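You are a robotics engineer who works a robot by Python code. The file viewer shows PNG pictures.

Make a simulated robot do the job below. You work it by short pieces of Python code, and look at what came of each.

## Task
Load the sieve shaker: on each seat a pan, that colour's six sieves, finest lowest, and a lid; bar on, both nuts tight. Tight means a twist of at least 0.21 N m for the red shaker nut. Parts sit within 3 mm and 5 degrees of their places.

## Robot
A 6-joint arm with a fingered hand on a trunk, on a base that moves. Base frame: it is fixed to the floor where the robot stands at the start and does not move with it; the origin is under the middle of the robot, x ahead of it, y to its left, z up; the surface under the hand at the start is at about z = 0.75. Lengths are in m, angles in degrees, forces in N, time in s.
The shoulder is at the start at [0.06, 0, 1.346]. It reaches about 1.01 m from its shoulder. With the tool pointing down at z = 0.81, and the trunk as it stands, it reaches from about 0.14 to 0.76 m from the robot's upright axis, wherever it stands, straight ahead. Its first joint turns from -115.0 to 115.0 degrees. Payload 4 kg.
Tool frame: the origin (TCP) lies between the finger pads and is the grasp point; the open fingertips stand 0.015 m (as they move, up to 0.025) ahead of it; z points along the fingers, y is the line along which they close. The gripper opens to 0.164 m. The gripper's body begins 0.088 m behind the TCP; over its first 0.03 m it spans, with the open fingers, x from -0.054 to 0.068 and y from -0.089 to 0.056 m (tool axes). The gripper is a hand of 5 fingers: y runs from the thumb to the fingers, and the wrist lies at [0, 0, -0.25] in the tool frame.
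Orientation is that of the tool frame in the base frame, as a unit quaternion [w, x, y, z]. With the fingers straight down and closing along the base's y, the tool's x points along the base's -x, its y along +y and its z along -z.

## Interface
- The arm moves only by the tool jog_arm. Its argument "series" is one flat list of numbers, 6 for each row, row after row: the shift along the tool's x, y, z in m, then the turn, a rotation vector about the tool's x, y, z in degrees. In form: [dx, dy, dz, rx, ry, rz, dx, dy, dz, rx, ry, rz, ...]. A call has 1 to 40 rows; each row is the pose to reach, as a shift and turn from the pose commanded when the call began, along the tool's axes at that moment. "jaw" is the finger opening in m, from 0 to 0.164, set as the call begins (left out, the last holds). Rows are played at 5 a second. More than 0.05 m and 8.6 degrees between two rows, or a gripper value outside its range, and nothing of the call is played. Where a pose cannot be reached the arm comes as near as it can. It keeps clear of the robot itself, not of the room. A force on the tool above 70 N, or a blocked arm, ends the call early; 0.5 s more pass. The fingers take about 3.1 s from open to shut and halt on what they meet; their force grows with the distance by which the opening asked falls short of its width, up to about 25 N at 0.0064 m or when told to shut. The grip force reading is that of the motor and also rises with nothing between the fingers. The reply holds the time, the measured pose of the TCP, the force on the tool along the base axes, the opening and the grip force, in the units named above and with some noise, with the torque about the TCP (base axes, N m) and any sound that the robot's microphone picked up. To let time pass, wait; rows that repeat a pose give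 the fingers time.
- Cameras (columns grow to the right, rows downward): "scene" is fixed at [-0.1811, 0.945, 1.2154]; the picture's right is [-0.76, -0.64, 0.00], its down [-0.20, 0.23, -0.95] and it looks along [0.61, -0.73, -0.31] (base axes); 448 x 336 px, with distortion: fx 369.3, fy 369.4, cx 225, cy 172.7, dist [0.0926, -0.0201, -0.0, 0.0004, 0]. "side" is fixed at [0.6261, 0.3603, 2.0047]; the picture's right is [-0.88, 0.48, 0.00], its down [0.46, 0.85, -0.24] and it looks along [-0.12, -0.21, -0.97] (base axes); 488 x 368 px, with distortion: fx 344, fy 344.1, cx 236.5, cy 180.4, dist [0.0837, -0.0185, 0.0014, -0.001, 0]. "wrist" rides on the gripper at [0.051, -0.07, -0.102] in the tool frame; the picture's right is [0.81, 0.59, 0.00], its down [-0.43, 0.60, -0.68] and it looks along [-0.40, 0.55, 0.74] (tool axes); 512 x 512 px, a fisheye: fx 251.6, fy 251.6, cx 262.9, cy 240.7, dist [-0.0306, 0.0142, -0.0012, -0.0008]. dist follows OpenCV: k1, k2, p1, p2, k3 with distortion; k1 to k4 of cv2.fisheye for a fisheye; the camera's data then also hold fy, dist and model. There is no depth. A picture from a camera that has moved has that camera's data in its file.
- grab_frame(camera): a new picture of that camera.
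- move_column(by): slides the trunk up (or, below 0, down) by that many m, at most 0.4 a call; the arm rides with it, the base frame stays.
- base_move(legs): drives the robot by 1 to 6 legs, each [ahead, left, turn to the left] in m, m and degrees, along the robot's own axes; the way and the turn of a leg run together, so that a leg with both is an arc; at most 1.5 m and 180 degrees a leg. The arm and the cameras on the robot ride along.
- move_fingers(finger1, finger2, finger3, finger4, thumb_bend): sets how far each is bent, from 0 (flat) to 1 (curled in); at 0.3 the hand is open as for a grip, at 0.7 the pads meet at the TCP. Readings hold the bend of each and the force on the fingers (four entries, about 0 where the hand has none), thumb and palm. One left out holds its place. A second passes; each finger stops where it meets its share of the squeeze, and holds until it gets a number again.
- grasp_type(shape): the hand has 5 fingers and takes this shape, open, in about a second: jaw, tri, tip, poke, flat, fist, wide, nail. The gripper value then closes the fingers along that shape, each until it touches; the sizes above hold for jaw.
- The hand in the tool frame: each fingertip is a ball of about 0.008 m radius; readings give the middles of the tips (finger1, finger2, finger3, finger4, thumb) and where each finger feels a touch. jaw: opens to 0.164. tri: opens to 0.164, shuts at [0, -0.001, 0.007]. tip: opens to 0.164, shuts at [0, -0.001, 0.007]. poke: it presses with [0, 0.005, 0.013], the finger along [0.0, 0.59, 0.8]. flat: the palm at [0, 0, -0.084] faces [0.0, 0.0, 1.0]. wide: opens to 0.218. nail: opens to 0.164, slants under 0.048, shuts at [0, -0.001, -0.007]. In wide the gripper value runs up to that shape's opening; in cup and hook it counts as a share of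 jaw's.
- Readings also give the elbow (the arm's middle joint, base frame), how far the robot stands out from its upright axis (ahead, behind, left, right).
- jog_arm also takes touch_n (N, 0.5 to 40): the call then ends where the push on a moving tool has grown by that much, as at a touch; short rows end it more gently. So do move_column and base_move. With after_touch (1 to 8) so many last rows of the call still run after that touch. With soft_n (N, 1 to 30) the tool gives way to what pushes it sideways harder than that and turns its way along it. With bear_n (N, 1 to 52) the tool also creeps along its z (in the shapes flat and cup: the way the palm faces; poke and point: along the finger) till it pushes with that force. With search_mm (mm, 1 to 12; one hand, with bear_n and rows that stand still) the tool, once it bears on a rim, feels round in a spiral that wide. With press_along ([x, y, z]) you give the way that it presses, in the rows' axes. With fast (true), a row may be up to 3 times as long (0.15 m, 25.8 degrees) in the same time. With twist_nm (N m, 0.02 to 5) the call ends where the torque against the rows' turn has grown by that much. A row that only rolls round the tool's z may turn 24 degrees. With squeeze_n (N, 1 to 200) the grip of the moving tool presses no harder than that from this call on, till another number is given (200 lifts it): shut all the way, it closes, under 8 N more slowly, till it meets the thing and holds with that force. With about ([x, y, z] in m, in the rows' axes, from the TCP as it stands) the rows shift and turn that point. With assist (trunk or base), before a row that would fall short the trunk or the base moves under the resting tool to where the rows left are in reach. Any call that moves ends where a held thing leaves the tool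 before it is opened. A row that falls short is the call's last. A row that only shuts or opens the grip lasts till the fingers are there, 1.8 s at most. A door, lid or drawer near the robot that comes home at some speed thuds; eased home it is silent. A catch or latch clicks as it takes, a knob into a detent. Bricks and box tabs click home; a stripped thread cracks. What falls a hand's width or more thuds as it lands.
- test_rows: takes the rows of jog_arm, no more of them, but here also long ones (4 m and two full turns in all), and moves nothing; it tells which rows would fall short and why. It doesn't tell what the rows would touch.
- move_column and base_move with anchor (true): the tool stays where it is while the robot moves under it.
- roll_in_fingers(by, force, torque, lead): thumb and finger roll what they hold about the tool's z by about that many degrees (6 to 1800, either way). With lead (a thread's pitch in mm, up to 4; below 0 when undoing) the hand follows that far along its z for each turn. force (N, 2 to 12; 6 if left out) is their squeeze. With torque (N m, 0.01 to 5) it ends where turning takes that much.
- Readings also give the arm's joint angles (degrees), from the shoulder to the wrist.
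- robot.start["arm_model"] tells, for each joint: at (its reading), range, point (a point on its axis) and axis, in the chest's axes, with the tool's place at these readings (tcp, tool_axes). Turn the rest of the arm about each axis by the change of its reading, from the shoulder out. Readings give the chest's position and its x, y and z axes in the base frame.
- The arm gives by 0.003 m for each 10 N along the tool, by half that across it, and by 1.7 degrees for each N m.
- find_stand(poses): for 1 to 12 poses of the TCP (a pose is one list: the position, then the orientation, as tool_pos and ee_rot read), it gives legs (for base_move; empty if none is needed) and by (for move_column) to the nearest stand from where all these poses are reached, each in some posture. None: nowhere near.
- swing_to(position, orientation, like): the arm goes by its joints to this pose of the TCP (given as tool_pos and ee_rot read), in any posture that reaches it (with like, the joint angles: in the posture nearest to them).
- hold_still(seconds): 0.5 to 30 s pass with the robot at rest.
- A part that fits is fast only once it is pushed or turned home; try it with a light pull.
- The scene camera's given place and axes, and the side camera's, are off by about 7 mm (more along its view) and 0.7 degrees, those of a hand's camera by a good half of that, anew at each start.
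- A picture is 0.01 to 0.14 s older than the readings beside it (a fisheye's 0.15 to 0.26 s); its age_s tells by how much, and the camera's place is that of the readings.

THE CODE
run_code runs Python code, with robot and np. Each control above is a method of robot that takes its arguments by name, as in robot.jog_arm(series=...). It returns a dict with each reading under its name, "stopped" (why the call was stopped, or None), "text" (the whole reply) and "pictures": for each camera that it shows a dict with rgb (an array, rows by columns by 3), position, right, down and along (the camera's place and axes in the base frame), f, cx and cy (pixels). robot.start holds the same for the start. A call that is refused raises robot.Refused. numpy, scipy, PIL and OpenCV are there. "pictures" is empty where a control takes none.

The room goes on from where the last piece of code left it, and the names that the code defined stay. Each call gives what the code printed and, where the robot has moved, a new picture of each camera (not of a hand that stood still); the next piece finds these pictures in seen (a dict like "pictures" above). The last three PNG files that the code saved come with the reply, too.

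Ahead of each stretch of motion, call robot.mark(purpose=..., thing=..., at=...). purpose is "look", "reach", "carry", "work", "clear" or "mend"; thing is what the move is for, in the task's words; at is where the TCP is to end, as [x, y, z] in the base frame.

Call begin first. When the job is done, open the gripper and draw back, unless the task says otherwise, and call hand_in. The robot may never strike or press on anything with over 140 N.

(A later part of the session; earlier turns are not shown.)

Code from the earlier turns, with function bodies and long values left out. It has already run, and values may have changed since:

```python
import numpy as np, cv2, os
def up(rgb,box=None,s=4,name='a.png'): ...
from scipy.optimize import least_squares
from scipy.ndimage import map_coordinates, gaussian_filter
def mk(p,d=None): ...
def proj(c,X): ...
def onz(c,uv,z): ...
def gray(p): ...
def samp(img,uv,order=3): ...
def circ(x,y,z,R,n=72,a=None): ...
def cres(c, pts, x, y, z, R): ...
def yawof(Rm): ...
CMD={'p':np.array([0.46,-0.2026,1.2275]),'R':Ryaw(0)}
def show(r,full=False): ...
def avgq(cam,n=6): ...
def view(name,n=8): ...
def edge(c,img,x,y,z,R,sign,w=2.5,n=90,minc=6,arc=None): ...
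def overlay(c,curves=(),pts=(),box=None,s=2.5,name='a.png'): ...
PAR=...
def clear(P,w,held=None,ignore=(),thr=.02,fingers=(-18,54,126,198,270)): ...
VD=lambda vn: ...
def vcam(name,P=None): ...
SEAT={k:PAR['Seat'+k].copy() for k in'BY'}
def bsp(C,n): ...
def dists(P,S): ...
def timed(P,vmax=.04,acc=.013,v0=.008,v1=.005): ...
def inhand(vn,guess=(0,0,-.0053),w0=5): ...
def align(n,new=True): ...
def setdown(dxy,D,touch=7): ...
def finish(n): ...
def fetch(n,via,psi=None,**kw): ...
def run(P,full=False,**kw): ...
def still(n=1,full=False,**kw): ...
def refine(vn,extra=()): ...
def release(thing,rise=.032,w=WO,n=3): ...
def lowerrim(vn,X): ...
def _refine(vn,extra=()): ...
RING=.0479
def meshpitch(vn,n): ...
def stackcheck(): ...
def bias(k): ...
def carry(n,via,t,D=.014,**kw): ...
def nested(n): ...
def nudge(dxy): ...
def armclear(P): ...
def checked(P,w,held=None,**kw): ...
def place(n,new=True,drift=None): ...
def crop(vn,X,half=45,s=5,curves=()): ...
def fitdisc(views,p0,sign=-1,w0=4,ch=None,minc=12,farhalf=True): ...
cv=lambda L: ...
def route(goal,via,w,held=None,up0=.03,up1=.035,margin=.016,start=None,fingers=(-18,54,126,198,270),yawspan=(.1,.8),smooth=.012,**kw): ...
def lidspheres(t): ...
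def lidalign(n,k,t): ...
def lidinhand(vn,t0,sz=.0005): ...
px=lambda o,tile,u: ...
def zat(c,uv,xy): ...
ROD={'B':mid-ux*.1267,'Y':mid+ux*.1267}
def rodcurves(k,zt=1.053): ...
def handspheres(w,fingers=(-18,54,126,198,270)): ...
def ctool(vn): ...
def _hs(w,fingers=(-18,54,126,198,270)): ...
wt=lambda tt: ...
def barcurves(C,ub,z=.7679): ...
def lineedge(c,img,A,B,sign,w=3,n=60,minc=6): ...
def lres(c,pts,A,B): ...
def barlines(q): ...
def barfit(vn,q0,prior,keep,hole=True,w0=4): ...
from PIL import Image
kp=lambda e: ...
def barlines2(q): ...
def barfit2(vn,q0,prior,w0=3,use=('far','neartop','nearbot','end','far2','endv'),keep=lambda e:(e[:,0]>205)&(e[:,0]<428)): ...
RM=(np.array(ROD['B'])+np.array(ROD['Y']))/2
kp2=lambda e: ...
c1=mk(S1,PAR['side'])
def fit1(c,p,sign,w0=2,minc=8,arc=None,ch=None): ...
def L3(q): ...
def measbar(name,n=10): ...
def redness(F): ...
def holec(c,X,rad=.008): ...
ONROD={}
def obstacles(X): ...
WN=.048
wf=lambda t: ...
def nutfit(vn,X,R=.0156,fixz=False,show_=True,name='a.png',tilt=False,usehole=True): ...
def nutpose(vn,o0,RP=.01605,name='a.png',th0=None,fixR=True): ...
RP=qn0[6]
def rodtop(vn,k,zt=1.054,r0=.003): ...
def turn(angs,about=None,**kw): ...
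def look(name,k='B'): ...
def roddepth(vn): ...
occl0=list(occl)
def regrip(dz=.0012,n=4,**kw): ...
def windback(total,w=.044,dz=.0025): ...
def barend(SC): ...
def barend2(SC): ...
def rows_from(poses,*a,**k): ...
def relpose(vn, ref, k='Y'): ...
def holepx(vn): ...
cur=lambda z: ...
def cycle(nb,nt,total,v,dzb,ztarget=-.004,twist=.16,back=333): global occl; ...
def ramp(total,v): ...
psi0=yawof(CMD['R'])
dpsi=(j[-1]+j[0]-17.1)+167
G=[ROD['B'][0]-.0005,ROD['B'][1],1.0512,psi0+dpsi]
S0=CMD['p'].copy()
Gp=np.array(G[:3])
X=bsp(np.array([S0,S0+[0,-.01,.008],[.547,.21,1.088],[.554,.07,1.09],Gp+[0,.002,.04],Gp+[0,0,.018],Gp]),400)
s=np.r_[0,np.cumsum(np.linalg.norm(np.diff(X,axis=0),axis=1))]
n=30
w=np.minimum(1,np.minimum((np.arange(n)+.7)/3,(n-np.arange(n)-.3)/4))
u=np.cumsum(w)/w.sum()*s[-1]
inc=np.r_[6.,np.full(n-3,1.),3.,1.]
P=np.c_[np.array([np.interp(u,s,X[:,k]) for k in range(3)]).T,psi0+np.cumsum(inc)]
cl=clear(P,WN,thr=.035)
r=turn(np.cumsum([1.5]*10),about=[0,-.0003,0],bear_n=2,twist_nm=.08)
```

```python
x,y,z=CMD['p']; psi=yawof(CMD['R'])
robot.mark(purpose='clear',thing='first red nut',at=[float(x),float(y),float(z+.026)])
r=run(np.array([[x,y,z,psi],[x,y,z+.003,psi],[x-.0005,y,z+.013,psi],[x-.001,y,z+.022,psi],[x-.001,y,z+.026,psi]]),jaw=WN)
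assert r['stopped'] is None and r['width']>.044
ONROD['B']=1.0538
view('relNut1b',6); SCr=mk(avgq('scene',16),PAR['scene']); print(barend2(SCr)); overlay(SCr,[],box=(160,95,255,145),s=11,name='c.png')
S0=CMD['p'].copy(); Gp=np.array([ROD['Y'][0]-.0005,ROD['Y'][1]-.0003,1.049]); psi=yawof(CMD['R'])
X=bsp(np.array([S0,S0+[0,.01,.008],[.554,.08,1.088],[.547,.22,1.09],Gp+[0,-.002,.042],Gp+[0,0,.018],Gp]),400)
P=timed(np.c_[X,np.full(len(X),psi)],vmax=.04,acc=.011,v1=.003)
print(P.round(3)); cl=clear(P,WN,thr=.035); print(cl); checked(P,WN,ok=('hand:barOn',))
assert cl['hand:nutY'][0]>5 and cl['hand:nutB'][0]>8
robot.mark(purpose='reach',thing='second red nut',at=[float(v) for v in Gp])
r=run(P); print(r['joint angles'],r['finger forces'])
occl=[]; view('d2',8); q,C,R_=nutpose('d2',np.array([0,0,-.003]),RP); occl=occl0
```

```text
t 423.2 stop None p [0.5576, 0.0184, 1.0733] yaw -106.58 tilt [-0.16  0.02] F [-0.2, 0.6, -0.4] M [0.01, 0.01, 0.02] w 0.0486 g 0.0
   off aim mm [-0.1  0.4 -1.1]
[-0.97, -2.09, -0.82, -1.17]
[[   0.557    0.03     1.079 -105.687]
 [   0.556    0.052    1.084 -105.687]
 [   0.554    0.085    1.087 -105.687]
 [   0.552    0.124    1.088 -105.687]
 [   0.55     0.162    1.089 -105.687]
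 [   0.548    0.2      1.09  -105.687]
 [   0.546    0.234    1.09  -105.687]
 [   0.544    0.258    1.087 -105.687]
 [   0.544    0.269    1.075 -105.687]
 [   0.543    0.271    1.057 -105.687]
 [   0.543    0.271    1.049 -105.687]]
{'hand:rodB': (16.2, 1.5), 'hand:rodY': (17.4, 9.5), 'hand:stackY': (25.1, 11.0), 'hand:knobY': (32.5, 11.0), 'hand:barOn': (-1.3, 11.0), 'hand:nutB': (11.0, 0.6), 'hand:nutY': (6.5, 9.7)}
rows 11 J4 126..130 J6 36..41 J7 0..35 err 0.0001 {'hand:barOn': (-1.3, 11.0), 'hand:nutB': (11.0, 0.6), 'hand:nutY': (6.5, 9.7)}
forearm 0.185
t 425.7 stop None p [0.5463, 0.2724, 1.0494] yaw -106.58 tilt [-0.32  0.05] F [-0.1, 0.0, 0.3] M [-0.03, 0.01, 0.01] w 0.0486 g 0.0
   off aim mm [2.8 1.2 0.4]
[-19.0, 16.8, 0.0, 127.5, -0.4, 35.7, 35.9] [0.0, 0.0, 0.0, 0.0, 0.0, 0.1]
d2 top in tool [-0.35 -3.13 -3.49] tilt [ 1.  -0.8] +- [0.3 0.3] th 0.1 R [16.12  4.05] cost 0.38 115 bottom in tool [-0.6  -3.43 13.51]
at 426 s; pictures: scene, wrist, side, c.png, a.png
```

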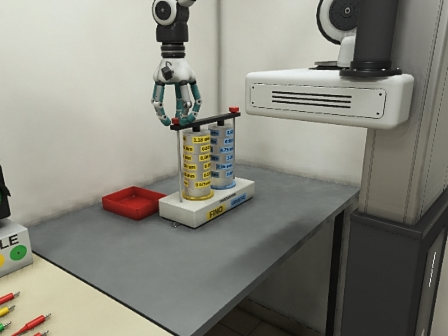

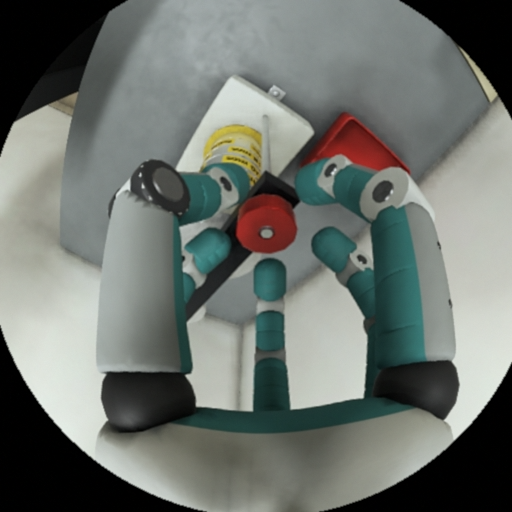

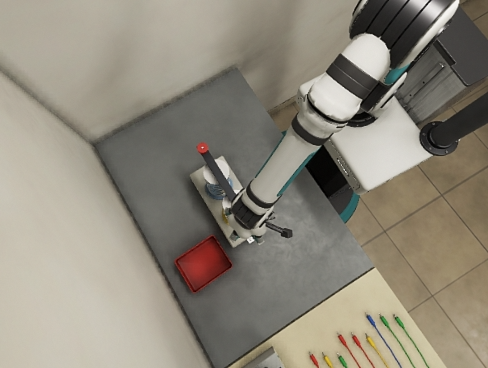

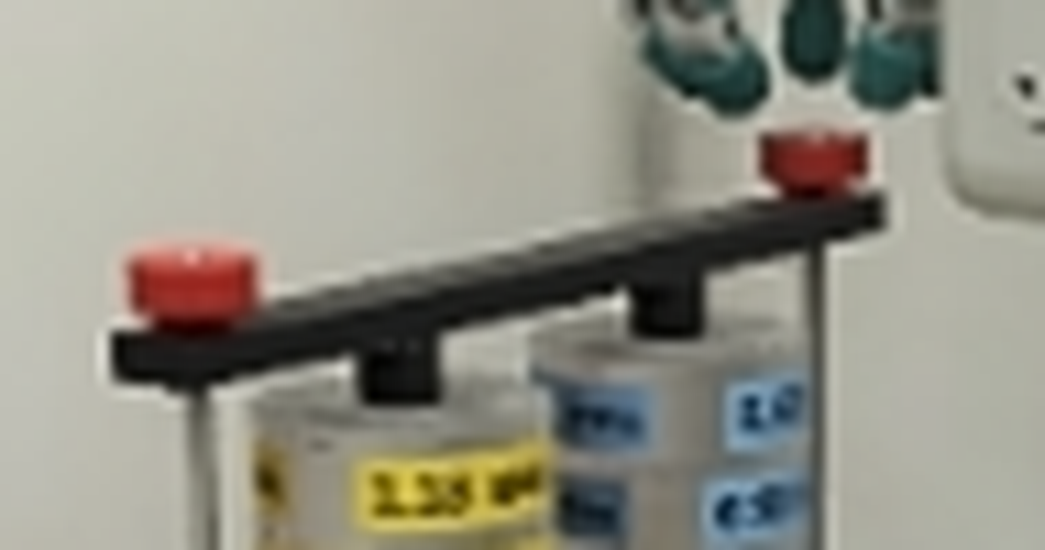

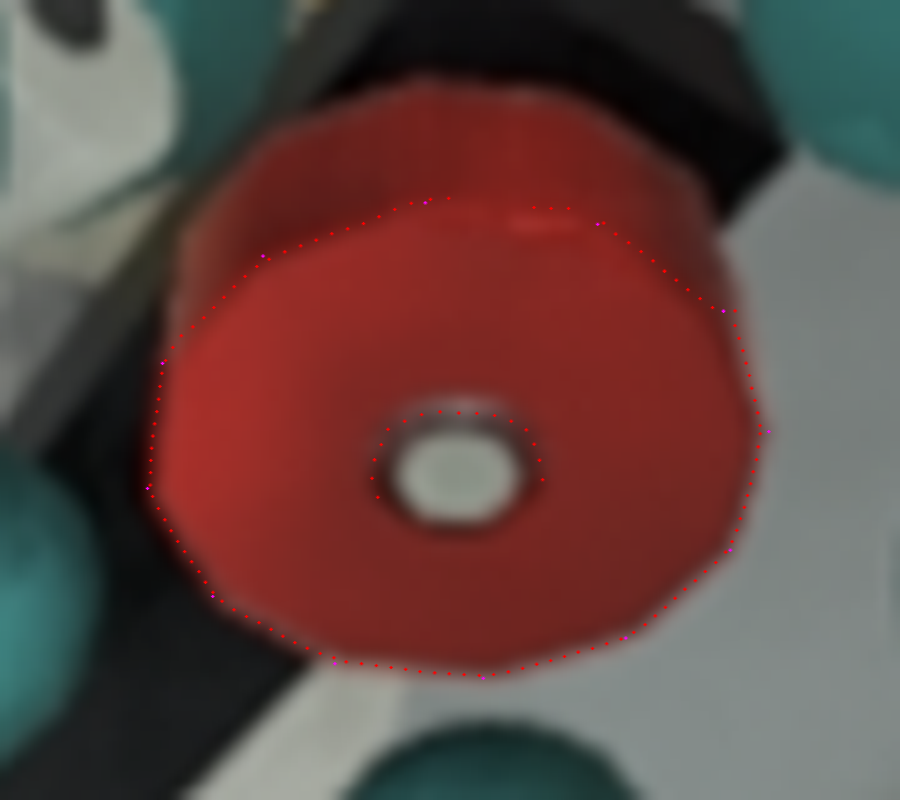

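```python
r=robot.jog_arm(series=[-.0007,-.002,.0006,0.,0.,0.]*5,jaw=0); show(r); print(r['finger forces'])
view('w0',6); nutpose('w0',np.array([0,-.0005,-.005]),RP,name=None)
robot.mark(purpose='work',thing='second red nut',at=[float(ROD['Y'][0]),float(ROD['Y'][1]),1.048])
r=turn(np.cumsum([2.]*20),about=[0,-.0003,0],bear_n=2,twist_nm=.42)
look('w1'); print(barend2(VD('w1')['scene']))
```

```text
t 427.6 stop None p [0.5454, 0.2721, 1.0476] yaw -106.51 tilt [-0.3   0.21] F [-1.6, 2.1, -0.6] M [0.0, -0.01, 0.0] w 0.0256 g 21.8
[21.0, 18.2, 20.0, 19.0, 20.5, 0.0]
w0 top in tool [ 0.42 -0.45 -7.64] tilt [3.2 1.5] +- [0.7 0.5] th -0.5 R [16.12  4.44] cost 0.52 46 bottom in tool [ 0.87 -1.4   9.33]
t 429.8 stop stopped in row 7: the torque grew by the amount asked; the commanded pose is now the measured one p [0.545, 0.2717, 1.0473] yaw -116.15 tilt [-0.32  0.07] F [-0.8, -1.9, -0.5] M [0.04, 0.0, 0.46] w 0.0261 g 21.5
finger forces: [23.8, 23.8, 21.1, 18.5, 26.6, 0.1]
fingertips: [[0.0179, -0.0073, 0.0073], [0.0141, 0.0149, 0.0053], [-0.0087, 0.0172, 0.0058], [-0.0188, -0.0047, 0.0059], [0.0001, -0.0198, 0.006]]
touch: [[0.0138, -0.0063, 0.0072], [0.0112, 0.012, 0.0065], [-0.0067, 0.0133, 0.0059], [-0.0155, -0.0029, 0.0065], [0.0014, -0.0159, 0.006]]
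joint angles: [-19.0, 16.8, 0.0, 127.9, -0.3, 35.4, 45.4]
joints allow a turn about the tool's z of: [120.0, -220.0]
stopped in row 7: the torque grew by the amount asked; the commanded pose is now the measured one
   turned 9.6 moved [-0.4 -0.4 -0.3]
w1 top in tool [ 0.32  0.86 -6.55] tilt [3.1 1.2] +- [0.4 0.5] th 18.0 R [16.12  4.55] cost 0.45 45 bottom in tool [ 0.67 -0.07 10.43]
   nut top world [0.5461 0.2719 1.053 ]
[-0.87, -1.69, -0.7, -1.21]
at 430 s; pictures: scene, wrist, side, a.png, b.png
```

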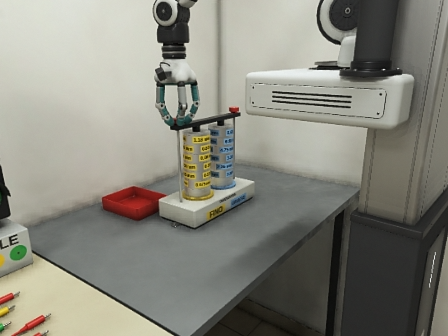

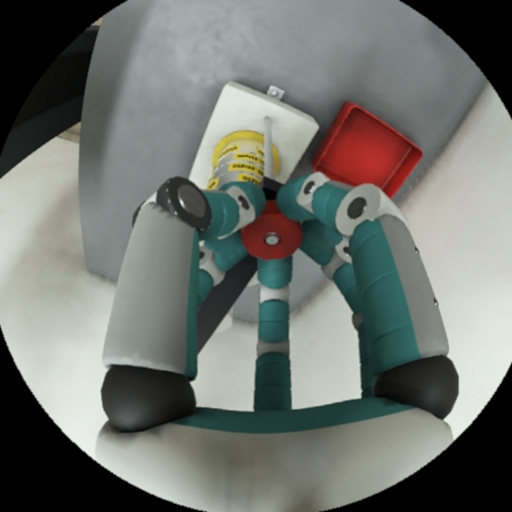

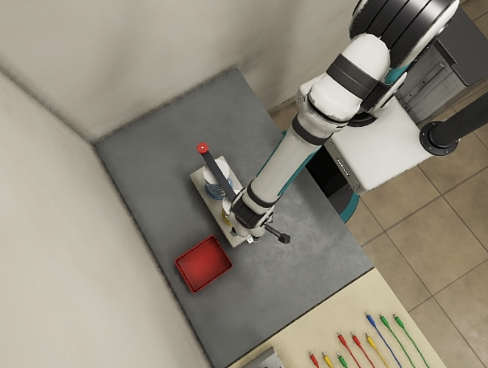

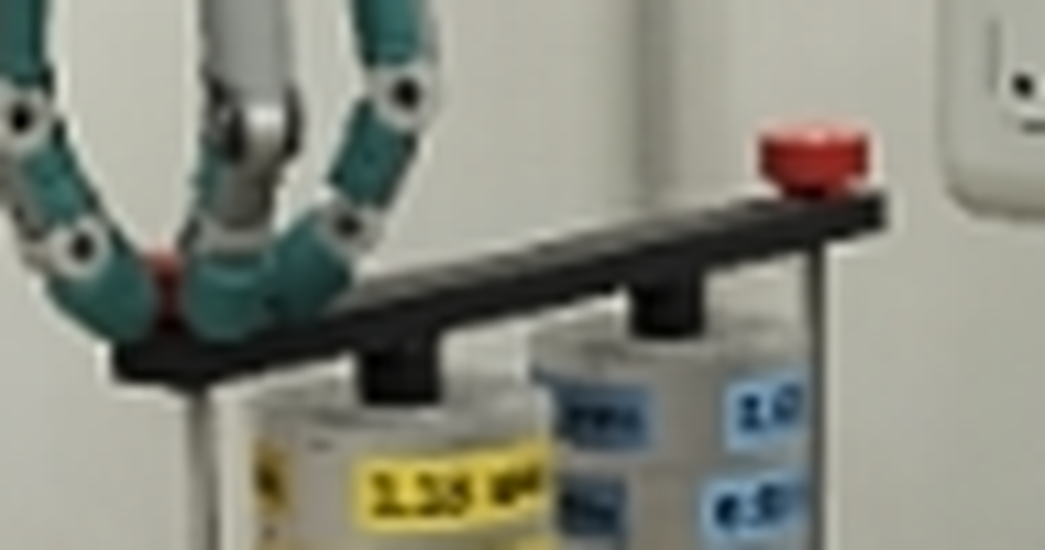

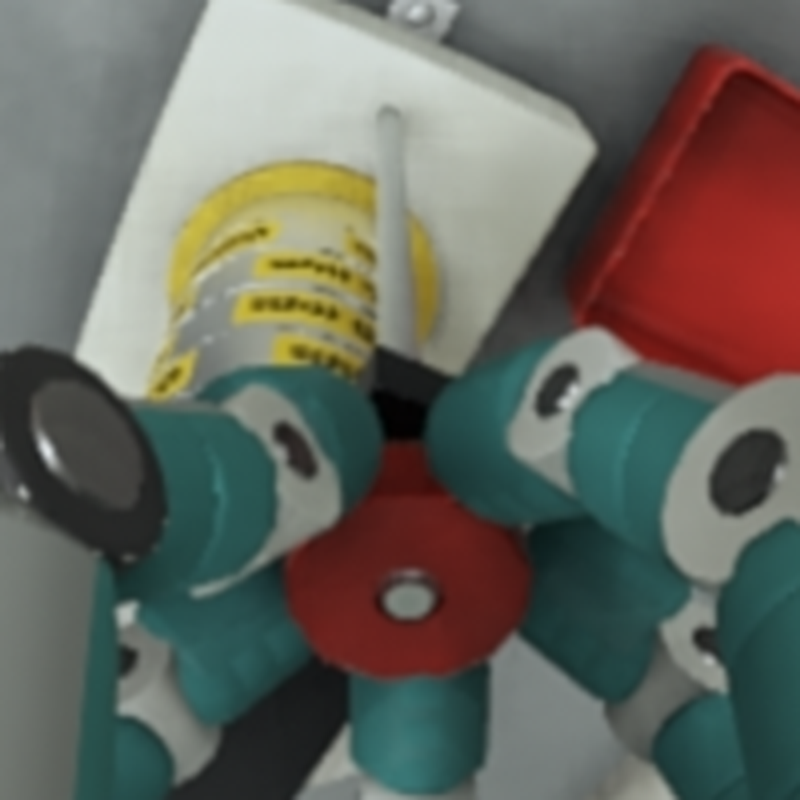

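```python
x,y,z=CMD['p']; psi=yawof(CMD['R']); Gp=np.array([.465,.335,1.17])
robot.mark(purpose='clear',thing='second red nut',at=[float(v) for v in Gp])
S0=np.array([x,y,z+.003])
X=bsp(np.array([S0,S0+[0,0,.02],S0+[0,0,.05],[.51,.30,1.145],Gp]),300)
P=np.vstack([[x,y,z,psi],[x,y,z+.003,psi],timed(np.c_[X,np.full(len(X),psi)],vmax=.035,acc=.01,v0=.006,v1=.004)])
print(P.round(3)); print(clear(P,.056,thr=.035)); checked(P,.056,ok=('hand:barOn',))
r=run(P,jaw=.056,full=True)
view('end',16); SCe=mk(avgq('scene',24),PAR['scene']); SDe=mk(avgq('side',24),PAR['side'])
overlay(SCe,[],box=(155,95,265,235),s=7,name='a.png'); overlay(SDe,[],box=(165,130,280,300),s=6,name='b.png'); up(VD('end')['cam']['rgb'],s=2,name='c.png')
```

```text
[[   0.545    0.272    1.047 -116.147]
 [   0.545    0.272    1.05  -116.147]
 [   0.545    0.272    1.06  -116.147]
 [   0.544    0.273    1.079 -116.147]
 [   0.536    0.279    1.104 -116.147]
 [   0.52     0.292    1.128 -116.147]
 [   0.5      0.308    1.147 -116.147]
 [   0.483    0.321    1.16  -116.147]
 [   0.471    0.331    1.167 -116.147]
 [   0.465    0.335    1.17  -116.147]]
{'hand:rodY': (21.6, 0.0), 'hand:stackY': (22.4, 0.0), 'hand:knobY': (26.1, 0.0), 'hand:barOn': (-3.7, 0.0), 'hand:nutY': (10.6, 0.0)}
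rows 10 J4 127..131 J6 35..53 J7 45..59 err 0.0001 {'hand:barOn': (-3.7, 0.0), 'hand:nutY': (10.6, 0.0)}
forearm 0.183
t 433.9 stop None p [0.4661, 0.3357, 1.1684] yaw -117.07 tilt [-0.41  0.02] F [-0.1, 0.8, 1.8] M [-0.03, -0.02, -0.01] w 0.057 g 0.0
clock: 433.9
tool_pos: [0.4661, 0.3357, 1.1684]
ee_rot: [0.003, 0.853, 0.522, -0.002]
contact_force: [-0.1, 0.8, 1.8]
moment: [-0.03, -0.02, -0.01]
width: 0.057
finger_force: 0.0
shape: jaw
bend: [0.56, 0.57, 0.57, 0.57, 0.56]
finger forces: [0.0, 0.0, 0.0, 0.1, 0.1, 0.1]
fingertips: [[0.034, -0.0108, 0.008], [0.02, 0.029, 0.0057], [-0.0208, 0.0289, 0.006], [-0.0337, -0.0114, 0.0057], [0.0002, -0.0363, 0.0067]]
joint angles: [-32.9, -3.4, 0.0, 130.8, -0.3, 52.8, 60.1]
elbow: [0.1763, 0.148, 1.6317]
joints allow a turn about the tool's z of: [110.0, -230.0]
trunk travel left (down, up): [-0.807, 0.183]
robot x, y, heading: [0.1011, 0.1382, 0.0]
stands out: [0.441, 0.342, 0.308, 0.308]
chest position: [0.1016, 0.1402, 1.2783]
chest axes: [[1.0, 0.0, -0.0005], [0.0, 1.0, -0.0014], [0.0005, 0.0014, 1.0]]
   off aim mm [ 1.1  0.7 -1.6]
at 434 s; pictures: scene, wrist, side, a.png, b.png, c.png
```

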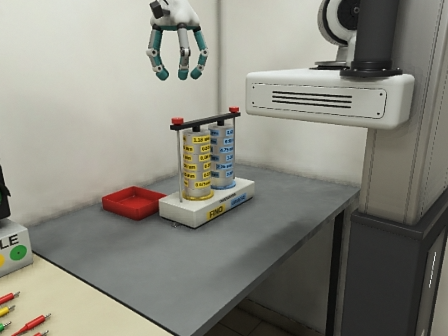

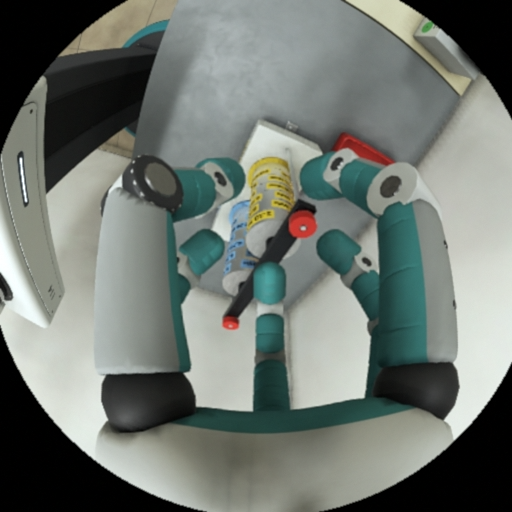

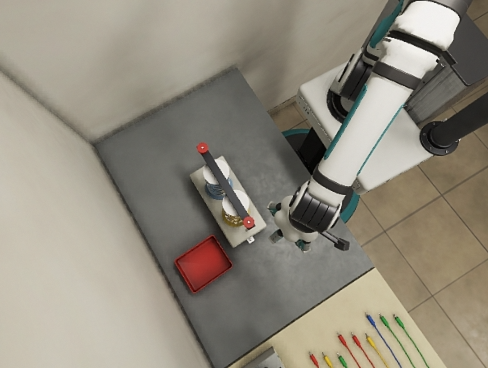

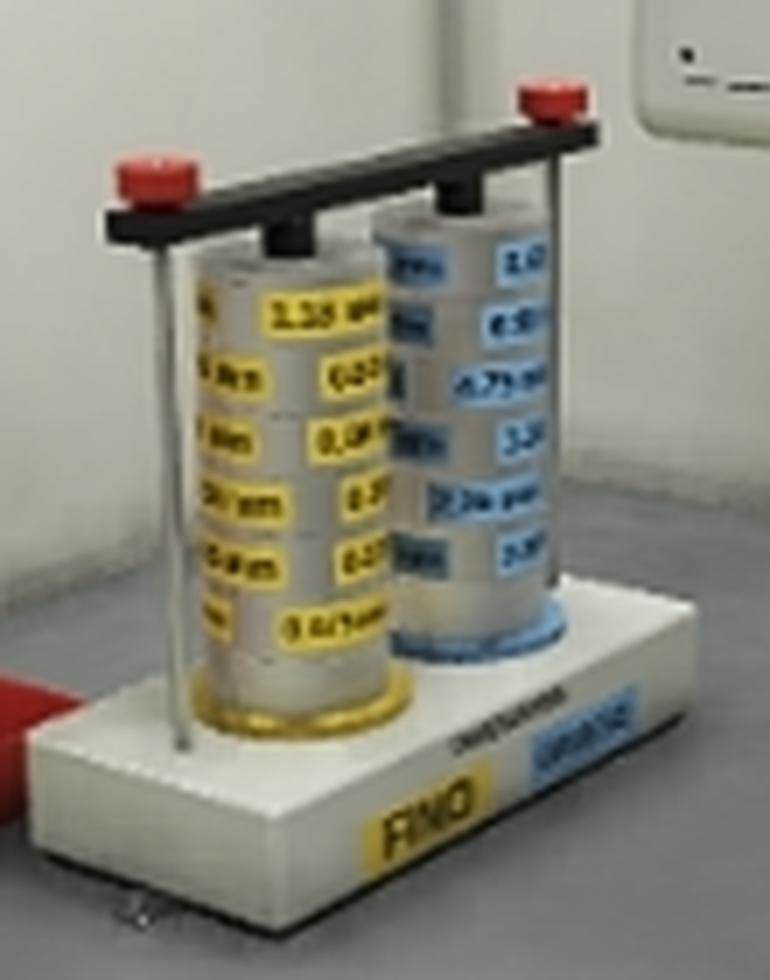

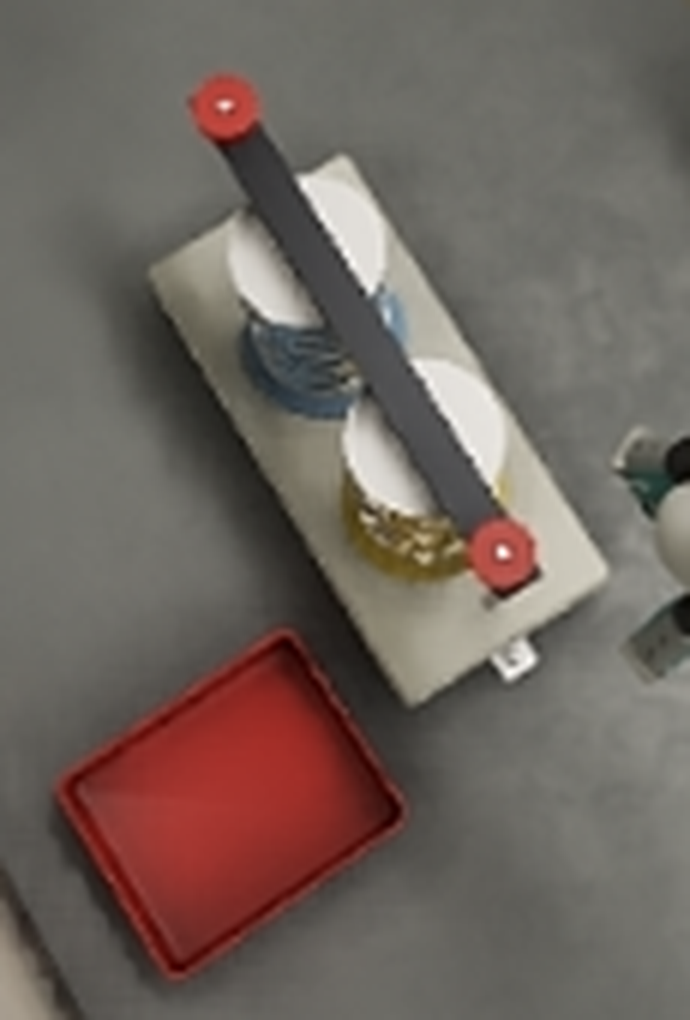

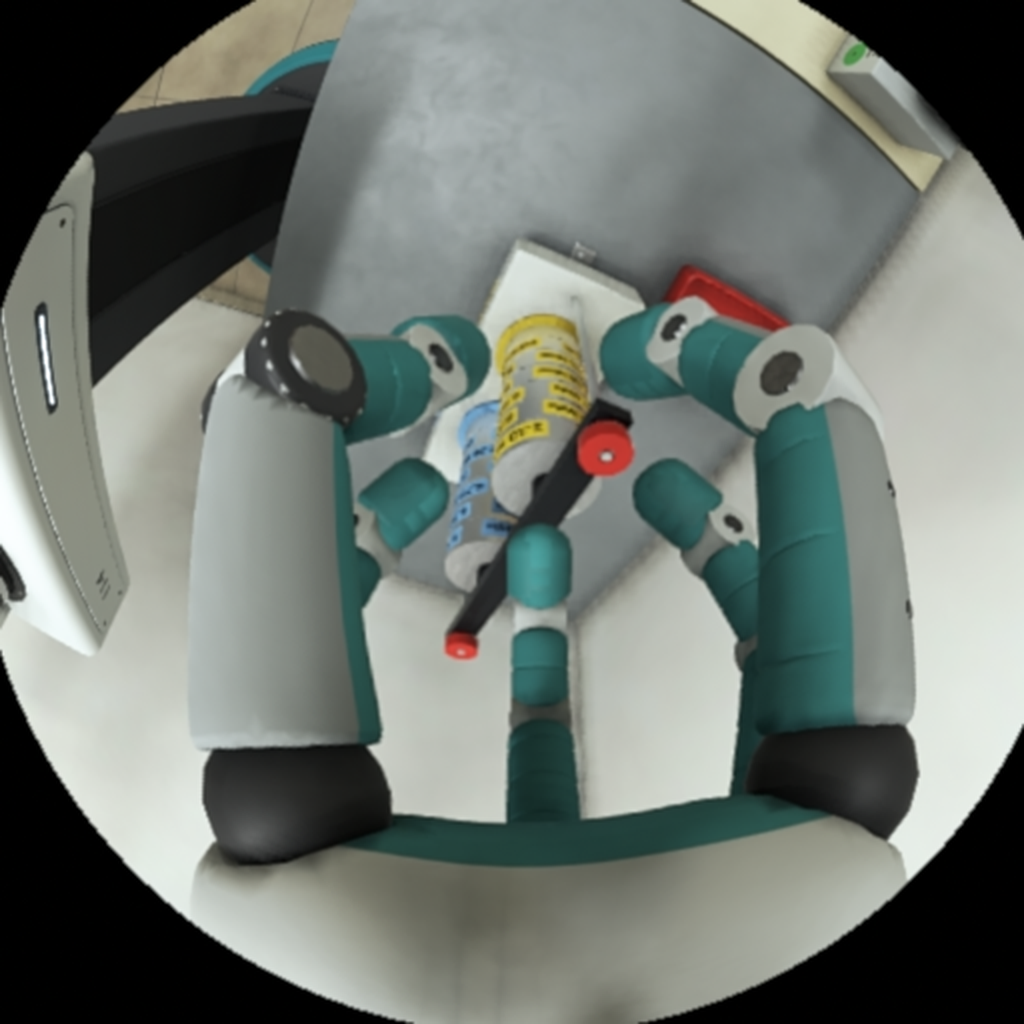

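```python
ub=np.array([np.cos(np.radians(92.95)),np.sin(np.radians(92.95))]); nb=np.array([ub[1],-ub[0]])
def lidfit(c,k,z=1.008):
    p=np.array([*SEAT[k],z,.0394]); img=gaussian_filter(gray(c),.4)
    for w in(2,1.3,1.):
        e=edge(c,img,*p,-1,w=w,n=120,minc=8); Q=onz(c,e,z); e=e[abs((onz(c,e,1.036)[:,:2]-RM)@nb)>.018]
        s=least_squares(lambda q:cres(c,e,q[0],q[1],z,p[3]),p[:2],loss='cauchy',f_scale=.3,x_scale=1e-3); p[:2]=s.x
    return p[:2],len(e),np.median(abs(s.fun)).round(2)
for k,S in(('B',(0.5533,0.089)),('Y',(0.5478,0.2009))):
    a=lidfit(SDe,k); b=lidfit(c1,k,1.009); print(k,'lid off seat axis now',((a[0]-S)*1e3).round(1),'before clamping',((b[0]-S)*1e3).round(1),a[1:])
print('bar',barend2(SCe))
# silhouettes of the stacks in the scene camera, level by level
def sil(c,k,side):
    C=np.array(SEAT[k]); d=C-c['C'][:2]; d/=np.linalg.norm(d); n=np.array([d[1],-d[0]])*side; out=[]; F=c['f32']
    for z in 0.8315+.0255*np.arange(7)+.002:
        t=np.arange(.032,.046,.0001); pr=np.mean([np.stack([samp(gaussian_filter(F[...,j],.4),proj(c,np.c_[C+t[:,None]*n,np.full(len(t),z+dz)]),3) for j in range(3)],1) for dz in(-.005,0,.005)],0)
        g=np.linalg.norm(np.gradient(pr,axis=0),axis=1); out.append(round(float(t[g.argmax()]*1e3),1))
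    return out
ref=VD('relBar')['scene']; ref=mk(ref,PAR['scene']) if 'R' not in ref else ref
for k,s in(('Y',-1),('Y',1),('B',1)): print(k,s,'before',sil(ref,k,s),'now',sil(SCe,k,s))
lv=lambda k:[circ(*SEAT[k],z,.039,40) for z in(1.008,)]+[circ(*SEAT[k],PAR['zs'][1],RING,40)]
overlay(vcam('end'),lv('B')+lv('Y')+[circ(*ROD[k],1.0535,.016,20) for k in'BY'],box=(205,140,335,340),s=5,name='a.png')
```

```text
B lid off seat axis now [-1.3 -0.2] before clamping [-0.7  0. ] (70, np.float64(0.1))
Y lid off seat axis now [-1.9 -0.7] before clamping [-0.1 -0. ] (72, np.float64(0.11))
bar [-0.99, -2.14, -0.85, -1.12]
Y -1 before [45.9, 45.9, 32.0, 45.4, 44.9, 45.9, 45.3] now [39.0, 38.1, 32.0, 45.5, 39.2, 37.4, 36.5]
Y 1 before [38.3, 37.1, 37.8, 32.0, 36.3, 38.9, 39.5] now [39.7, 37.3, 40.2, 32.1, 32.0, 39.4, 40.5]
B 1 before [45.1, 45.4, 35.5, 45.2, 45.0, 44.9, 44.9] now [45.0, 37.9, 33.7, 45.2, 45.0, 44.9, 45.0]
at 434 s; pictures: a.png
```

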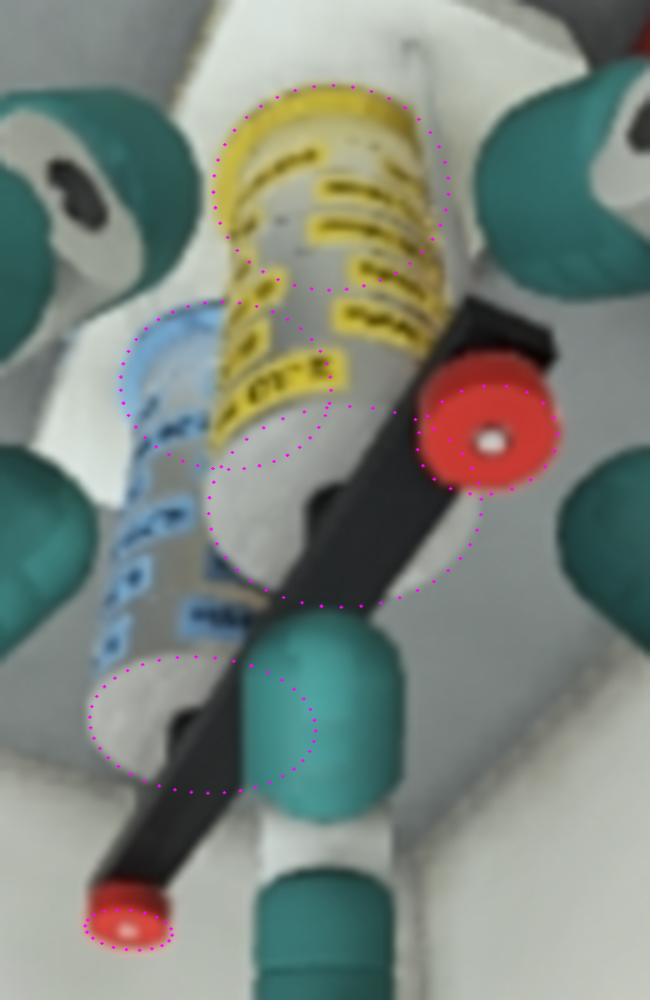

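```python
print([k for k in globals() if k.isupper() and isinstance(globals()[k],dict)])
for k in('PLACED','POS','TOP','LEVEL','HIST','STK'):
    if k in globals(): print(k,globals()[k])
SE={'B':np.array([0.5533,0.089]),'Y':np.array([0.5478,0.2009])}
def silstrip(vn,k,side,c=None):
    c=vcam(vn) if c is None else c; C=SE[k]; d=C-c['C'][:2]; D=np.linalg.norm(d); d/=D; n=np.array([d[1],-d[0]])*side
    sa=.0387/D; nn=n*np.sqrt(1-sa*sa)-d*sa
    t=np.arange(.029,.049,.0001); zs=np.arange(1.012,.815,-.0003)
    T,Z=np.meshgrid(t,zs); X=np.c_[C+T.ravel()[:,None]*nn,Z.ravel()]; U=proj(c,X).reshape(T.shape+(2,)).astype(np.float32)
    im=cv2.remap(c['rgb'],U[...,0],U[...,1],cv2.INTER_CUBIC).copy()
    for r_,col in((.0357,(0,255,255)),(.0387,(255,0,255)),(.0417,(0,255,255))): im[::6,int(round((r_-.029)/.0001))]=col
    cv2.putText(im,'%s %s %d'%(vn,k,side),(2,12),0,.45,(255,0,0),1); cv2.putText(im,'n %.2f %.2f'%tuple(nn),(2,28),0,.45,(255,0,0),1); return im
for vn in('end','w1','d2','relNut2','u7','u4','relNut1b','v2'): refine(vn)
Image.fromarray(np.hstack([silstrip(*a) for a in(('relBar','Y',1),('relBar','Y',-1),('end','Y',1),('end','Y',-1),('w1','Y',1),('d2','Y',1),('relNut2','Y',1))])).save('a.png')
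Image.fromarray(np.hstack([silstrip(*a) for a in(('u4','Y',1),('u4','Y',-1),('u7','Y',1),('u7','Y',-1),('end','B',1),('relBar','B',1),('relBar','B',-1))])).save('b.png')
Image.fromarray(np.hstack([silstrip('ref','Y',-1,ref),silstrip('now','Y',-1,SCe),silstrip('ref','Y',1,ref),silstrip('now','Y',1,SCe),silstrip('ref','B',1,ref),silstrip('now','B',1,SCe)])).save('c.png')
```

```text
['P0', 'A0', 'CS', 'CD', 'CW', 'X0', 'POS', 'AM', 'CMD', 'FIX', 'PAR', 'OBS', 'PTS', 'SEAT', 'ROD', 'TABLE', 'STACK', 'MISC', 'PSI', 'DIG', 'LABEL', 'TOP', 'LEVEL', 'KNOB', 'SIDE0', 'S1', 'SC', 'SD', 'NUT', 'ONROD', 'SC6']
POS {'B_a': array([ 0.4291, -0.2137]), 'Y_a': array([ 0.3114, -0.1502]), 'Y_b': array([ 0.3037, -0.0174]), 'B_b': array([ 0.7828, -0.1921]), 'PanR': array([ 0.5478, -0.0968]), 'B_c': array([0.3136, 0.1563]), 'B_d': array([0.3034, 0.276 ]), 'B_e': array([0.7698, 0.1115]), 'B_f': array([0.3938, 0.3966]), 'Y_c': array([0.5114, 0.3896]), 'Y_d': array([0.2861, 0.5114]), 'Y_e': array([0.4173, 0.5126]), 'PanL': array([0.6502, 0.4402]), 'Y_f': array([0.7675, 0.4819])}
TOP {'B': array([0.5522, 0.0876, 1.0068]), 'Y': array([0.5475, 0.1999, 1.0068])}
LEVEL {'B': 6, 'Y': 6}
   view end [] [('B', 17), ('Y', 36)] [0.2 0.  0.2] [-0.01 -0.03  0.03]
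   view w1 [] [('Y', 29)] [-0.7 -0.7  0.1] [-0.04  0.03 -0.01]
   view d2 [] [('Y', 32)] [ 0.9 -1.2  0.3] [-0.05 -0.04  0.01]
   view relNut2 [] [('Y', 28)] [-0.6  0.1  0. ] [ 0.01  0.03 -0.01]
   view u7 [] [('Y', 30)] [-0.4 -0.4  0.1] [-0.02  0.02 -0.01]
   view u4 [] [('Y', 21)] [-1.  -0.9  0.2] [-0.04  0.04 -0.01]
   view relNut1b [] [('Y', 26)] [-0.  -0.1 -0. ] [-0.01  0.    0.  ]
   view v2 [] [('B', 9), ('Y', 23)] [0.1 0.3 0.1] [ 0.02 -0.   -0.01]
at 434 s; pictures: a.png, b.png, c.png
```

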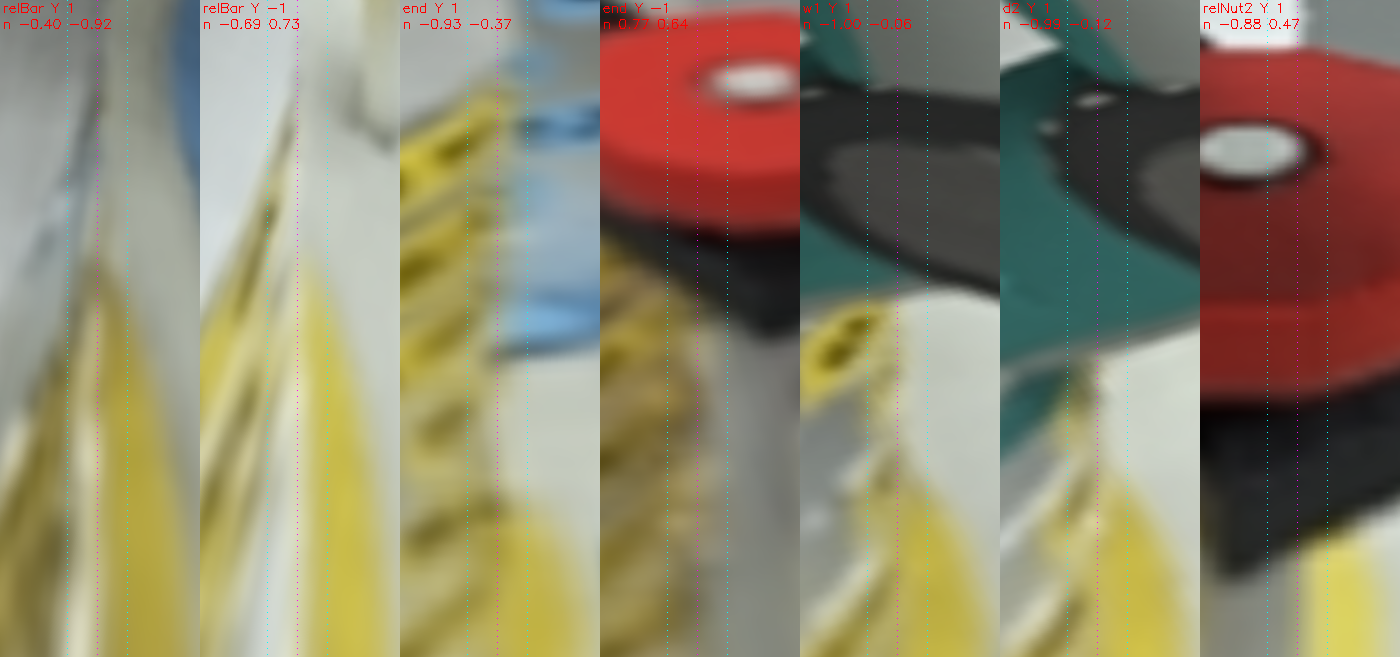

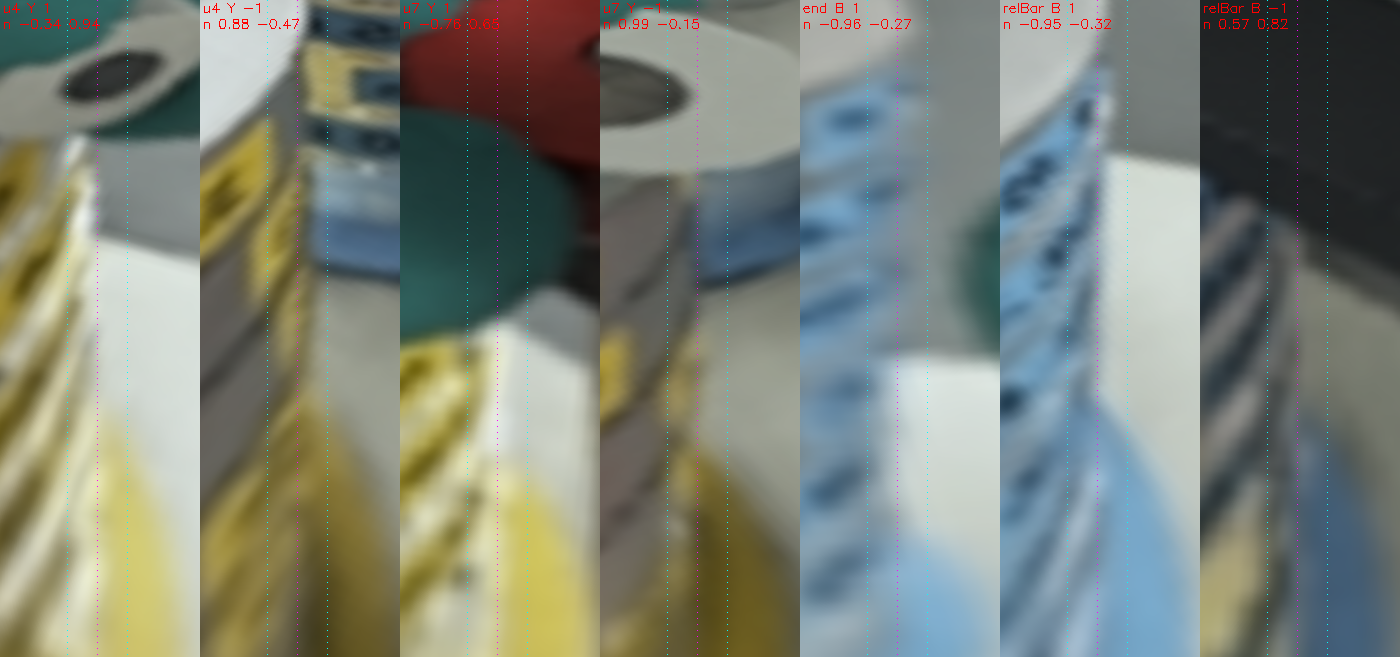

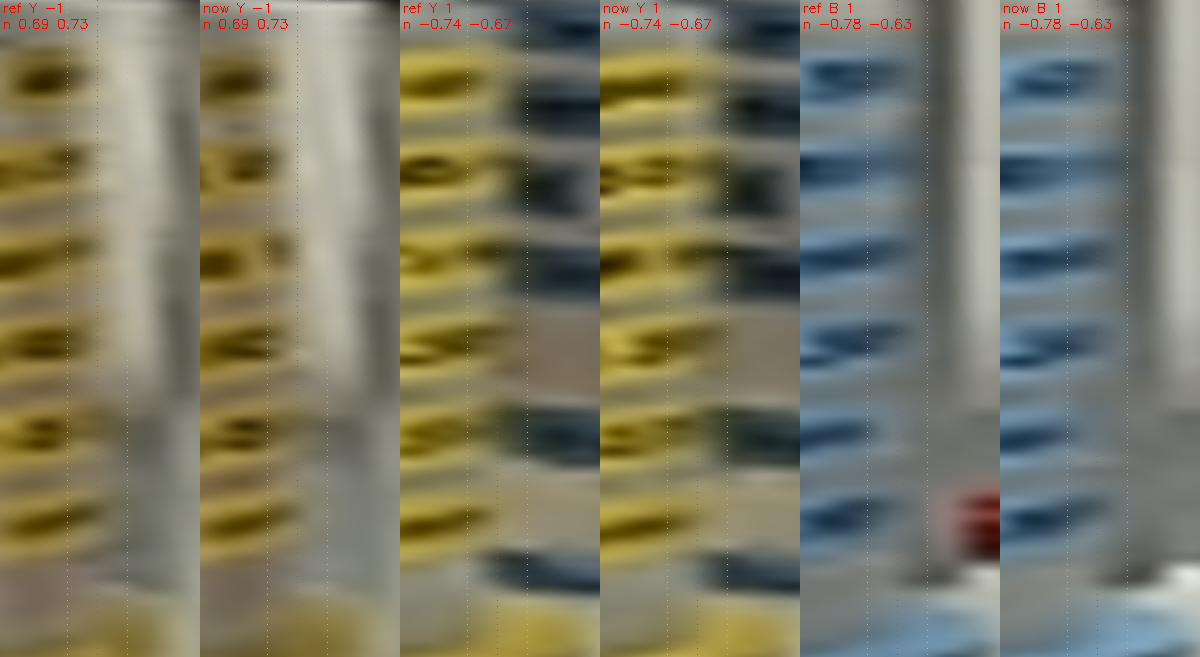

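Request:
hand_in()

```text
Handed in.
```

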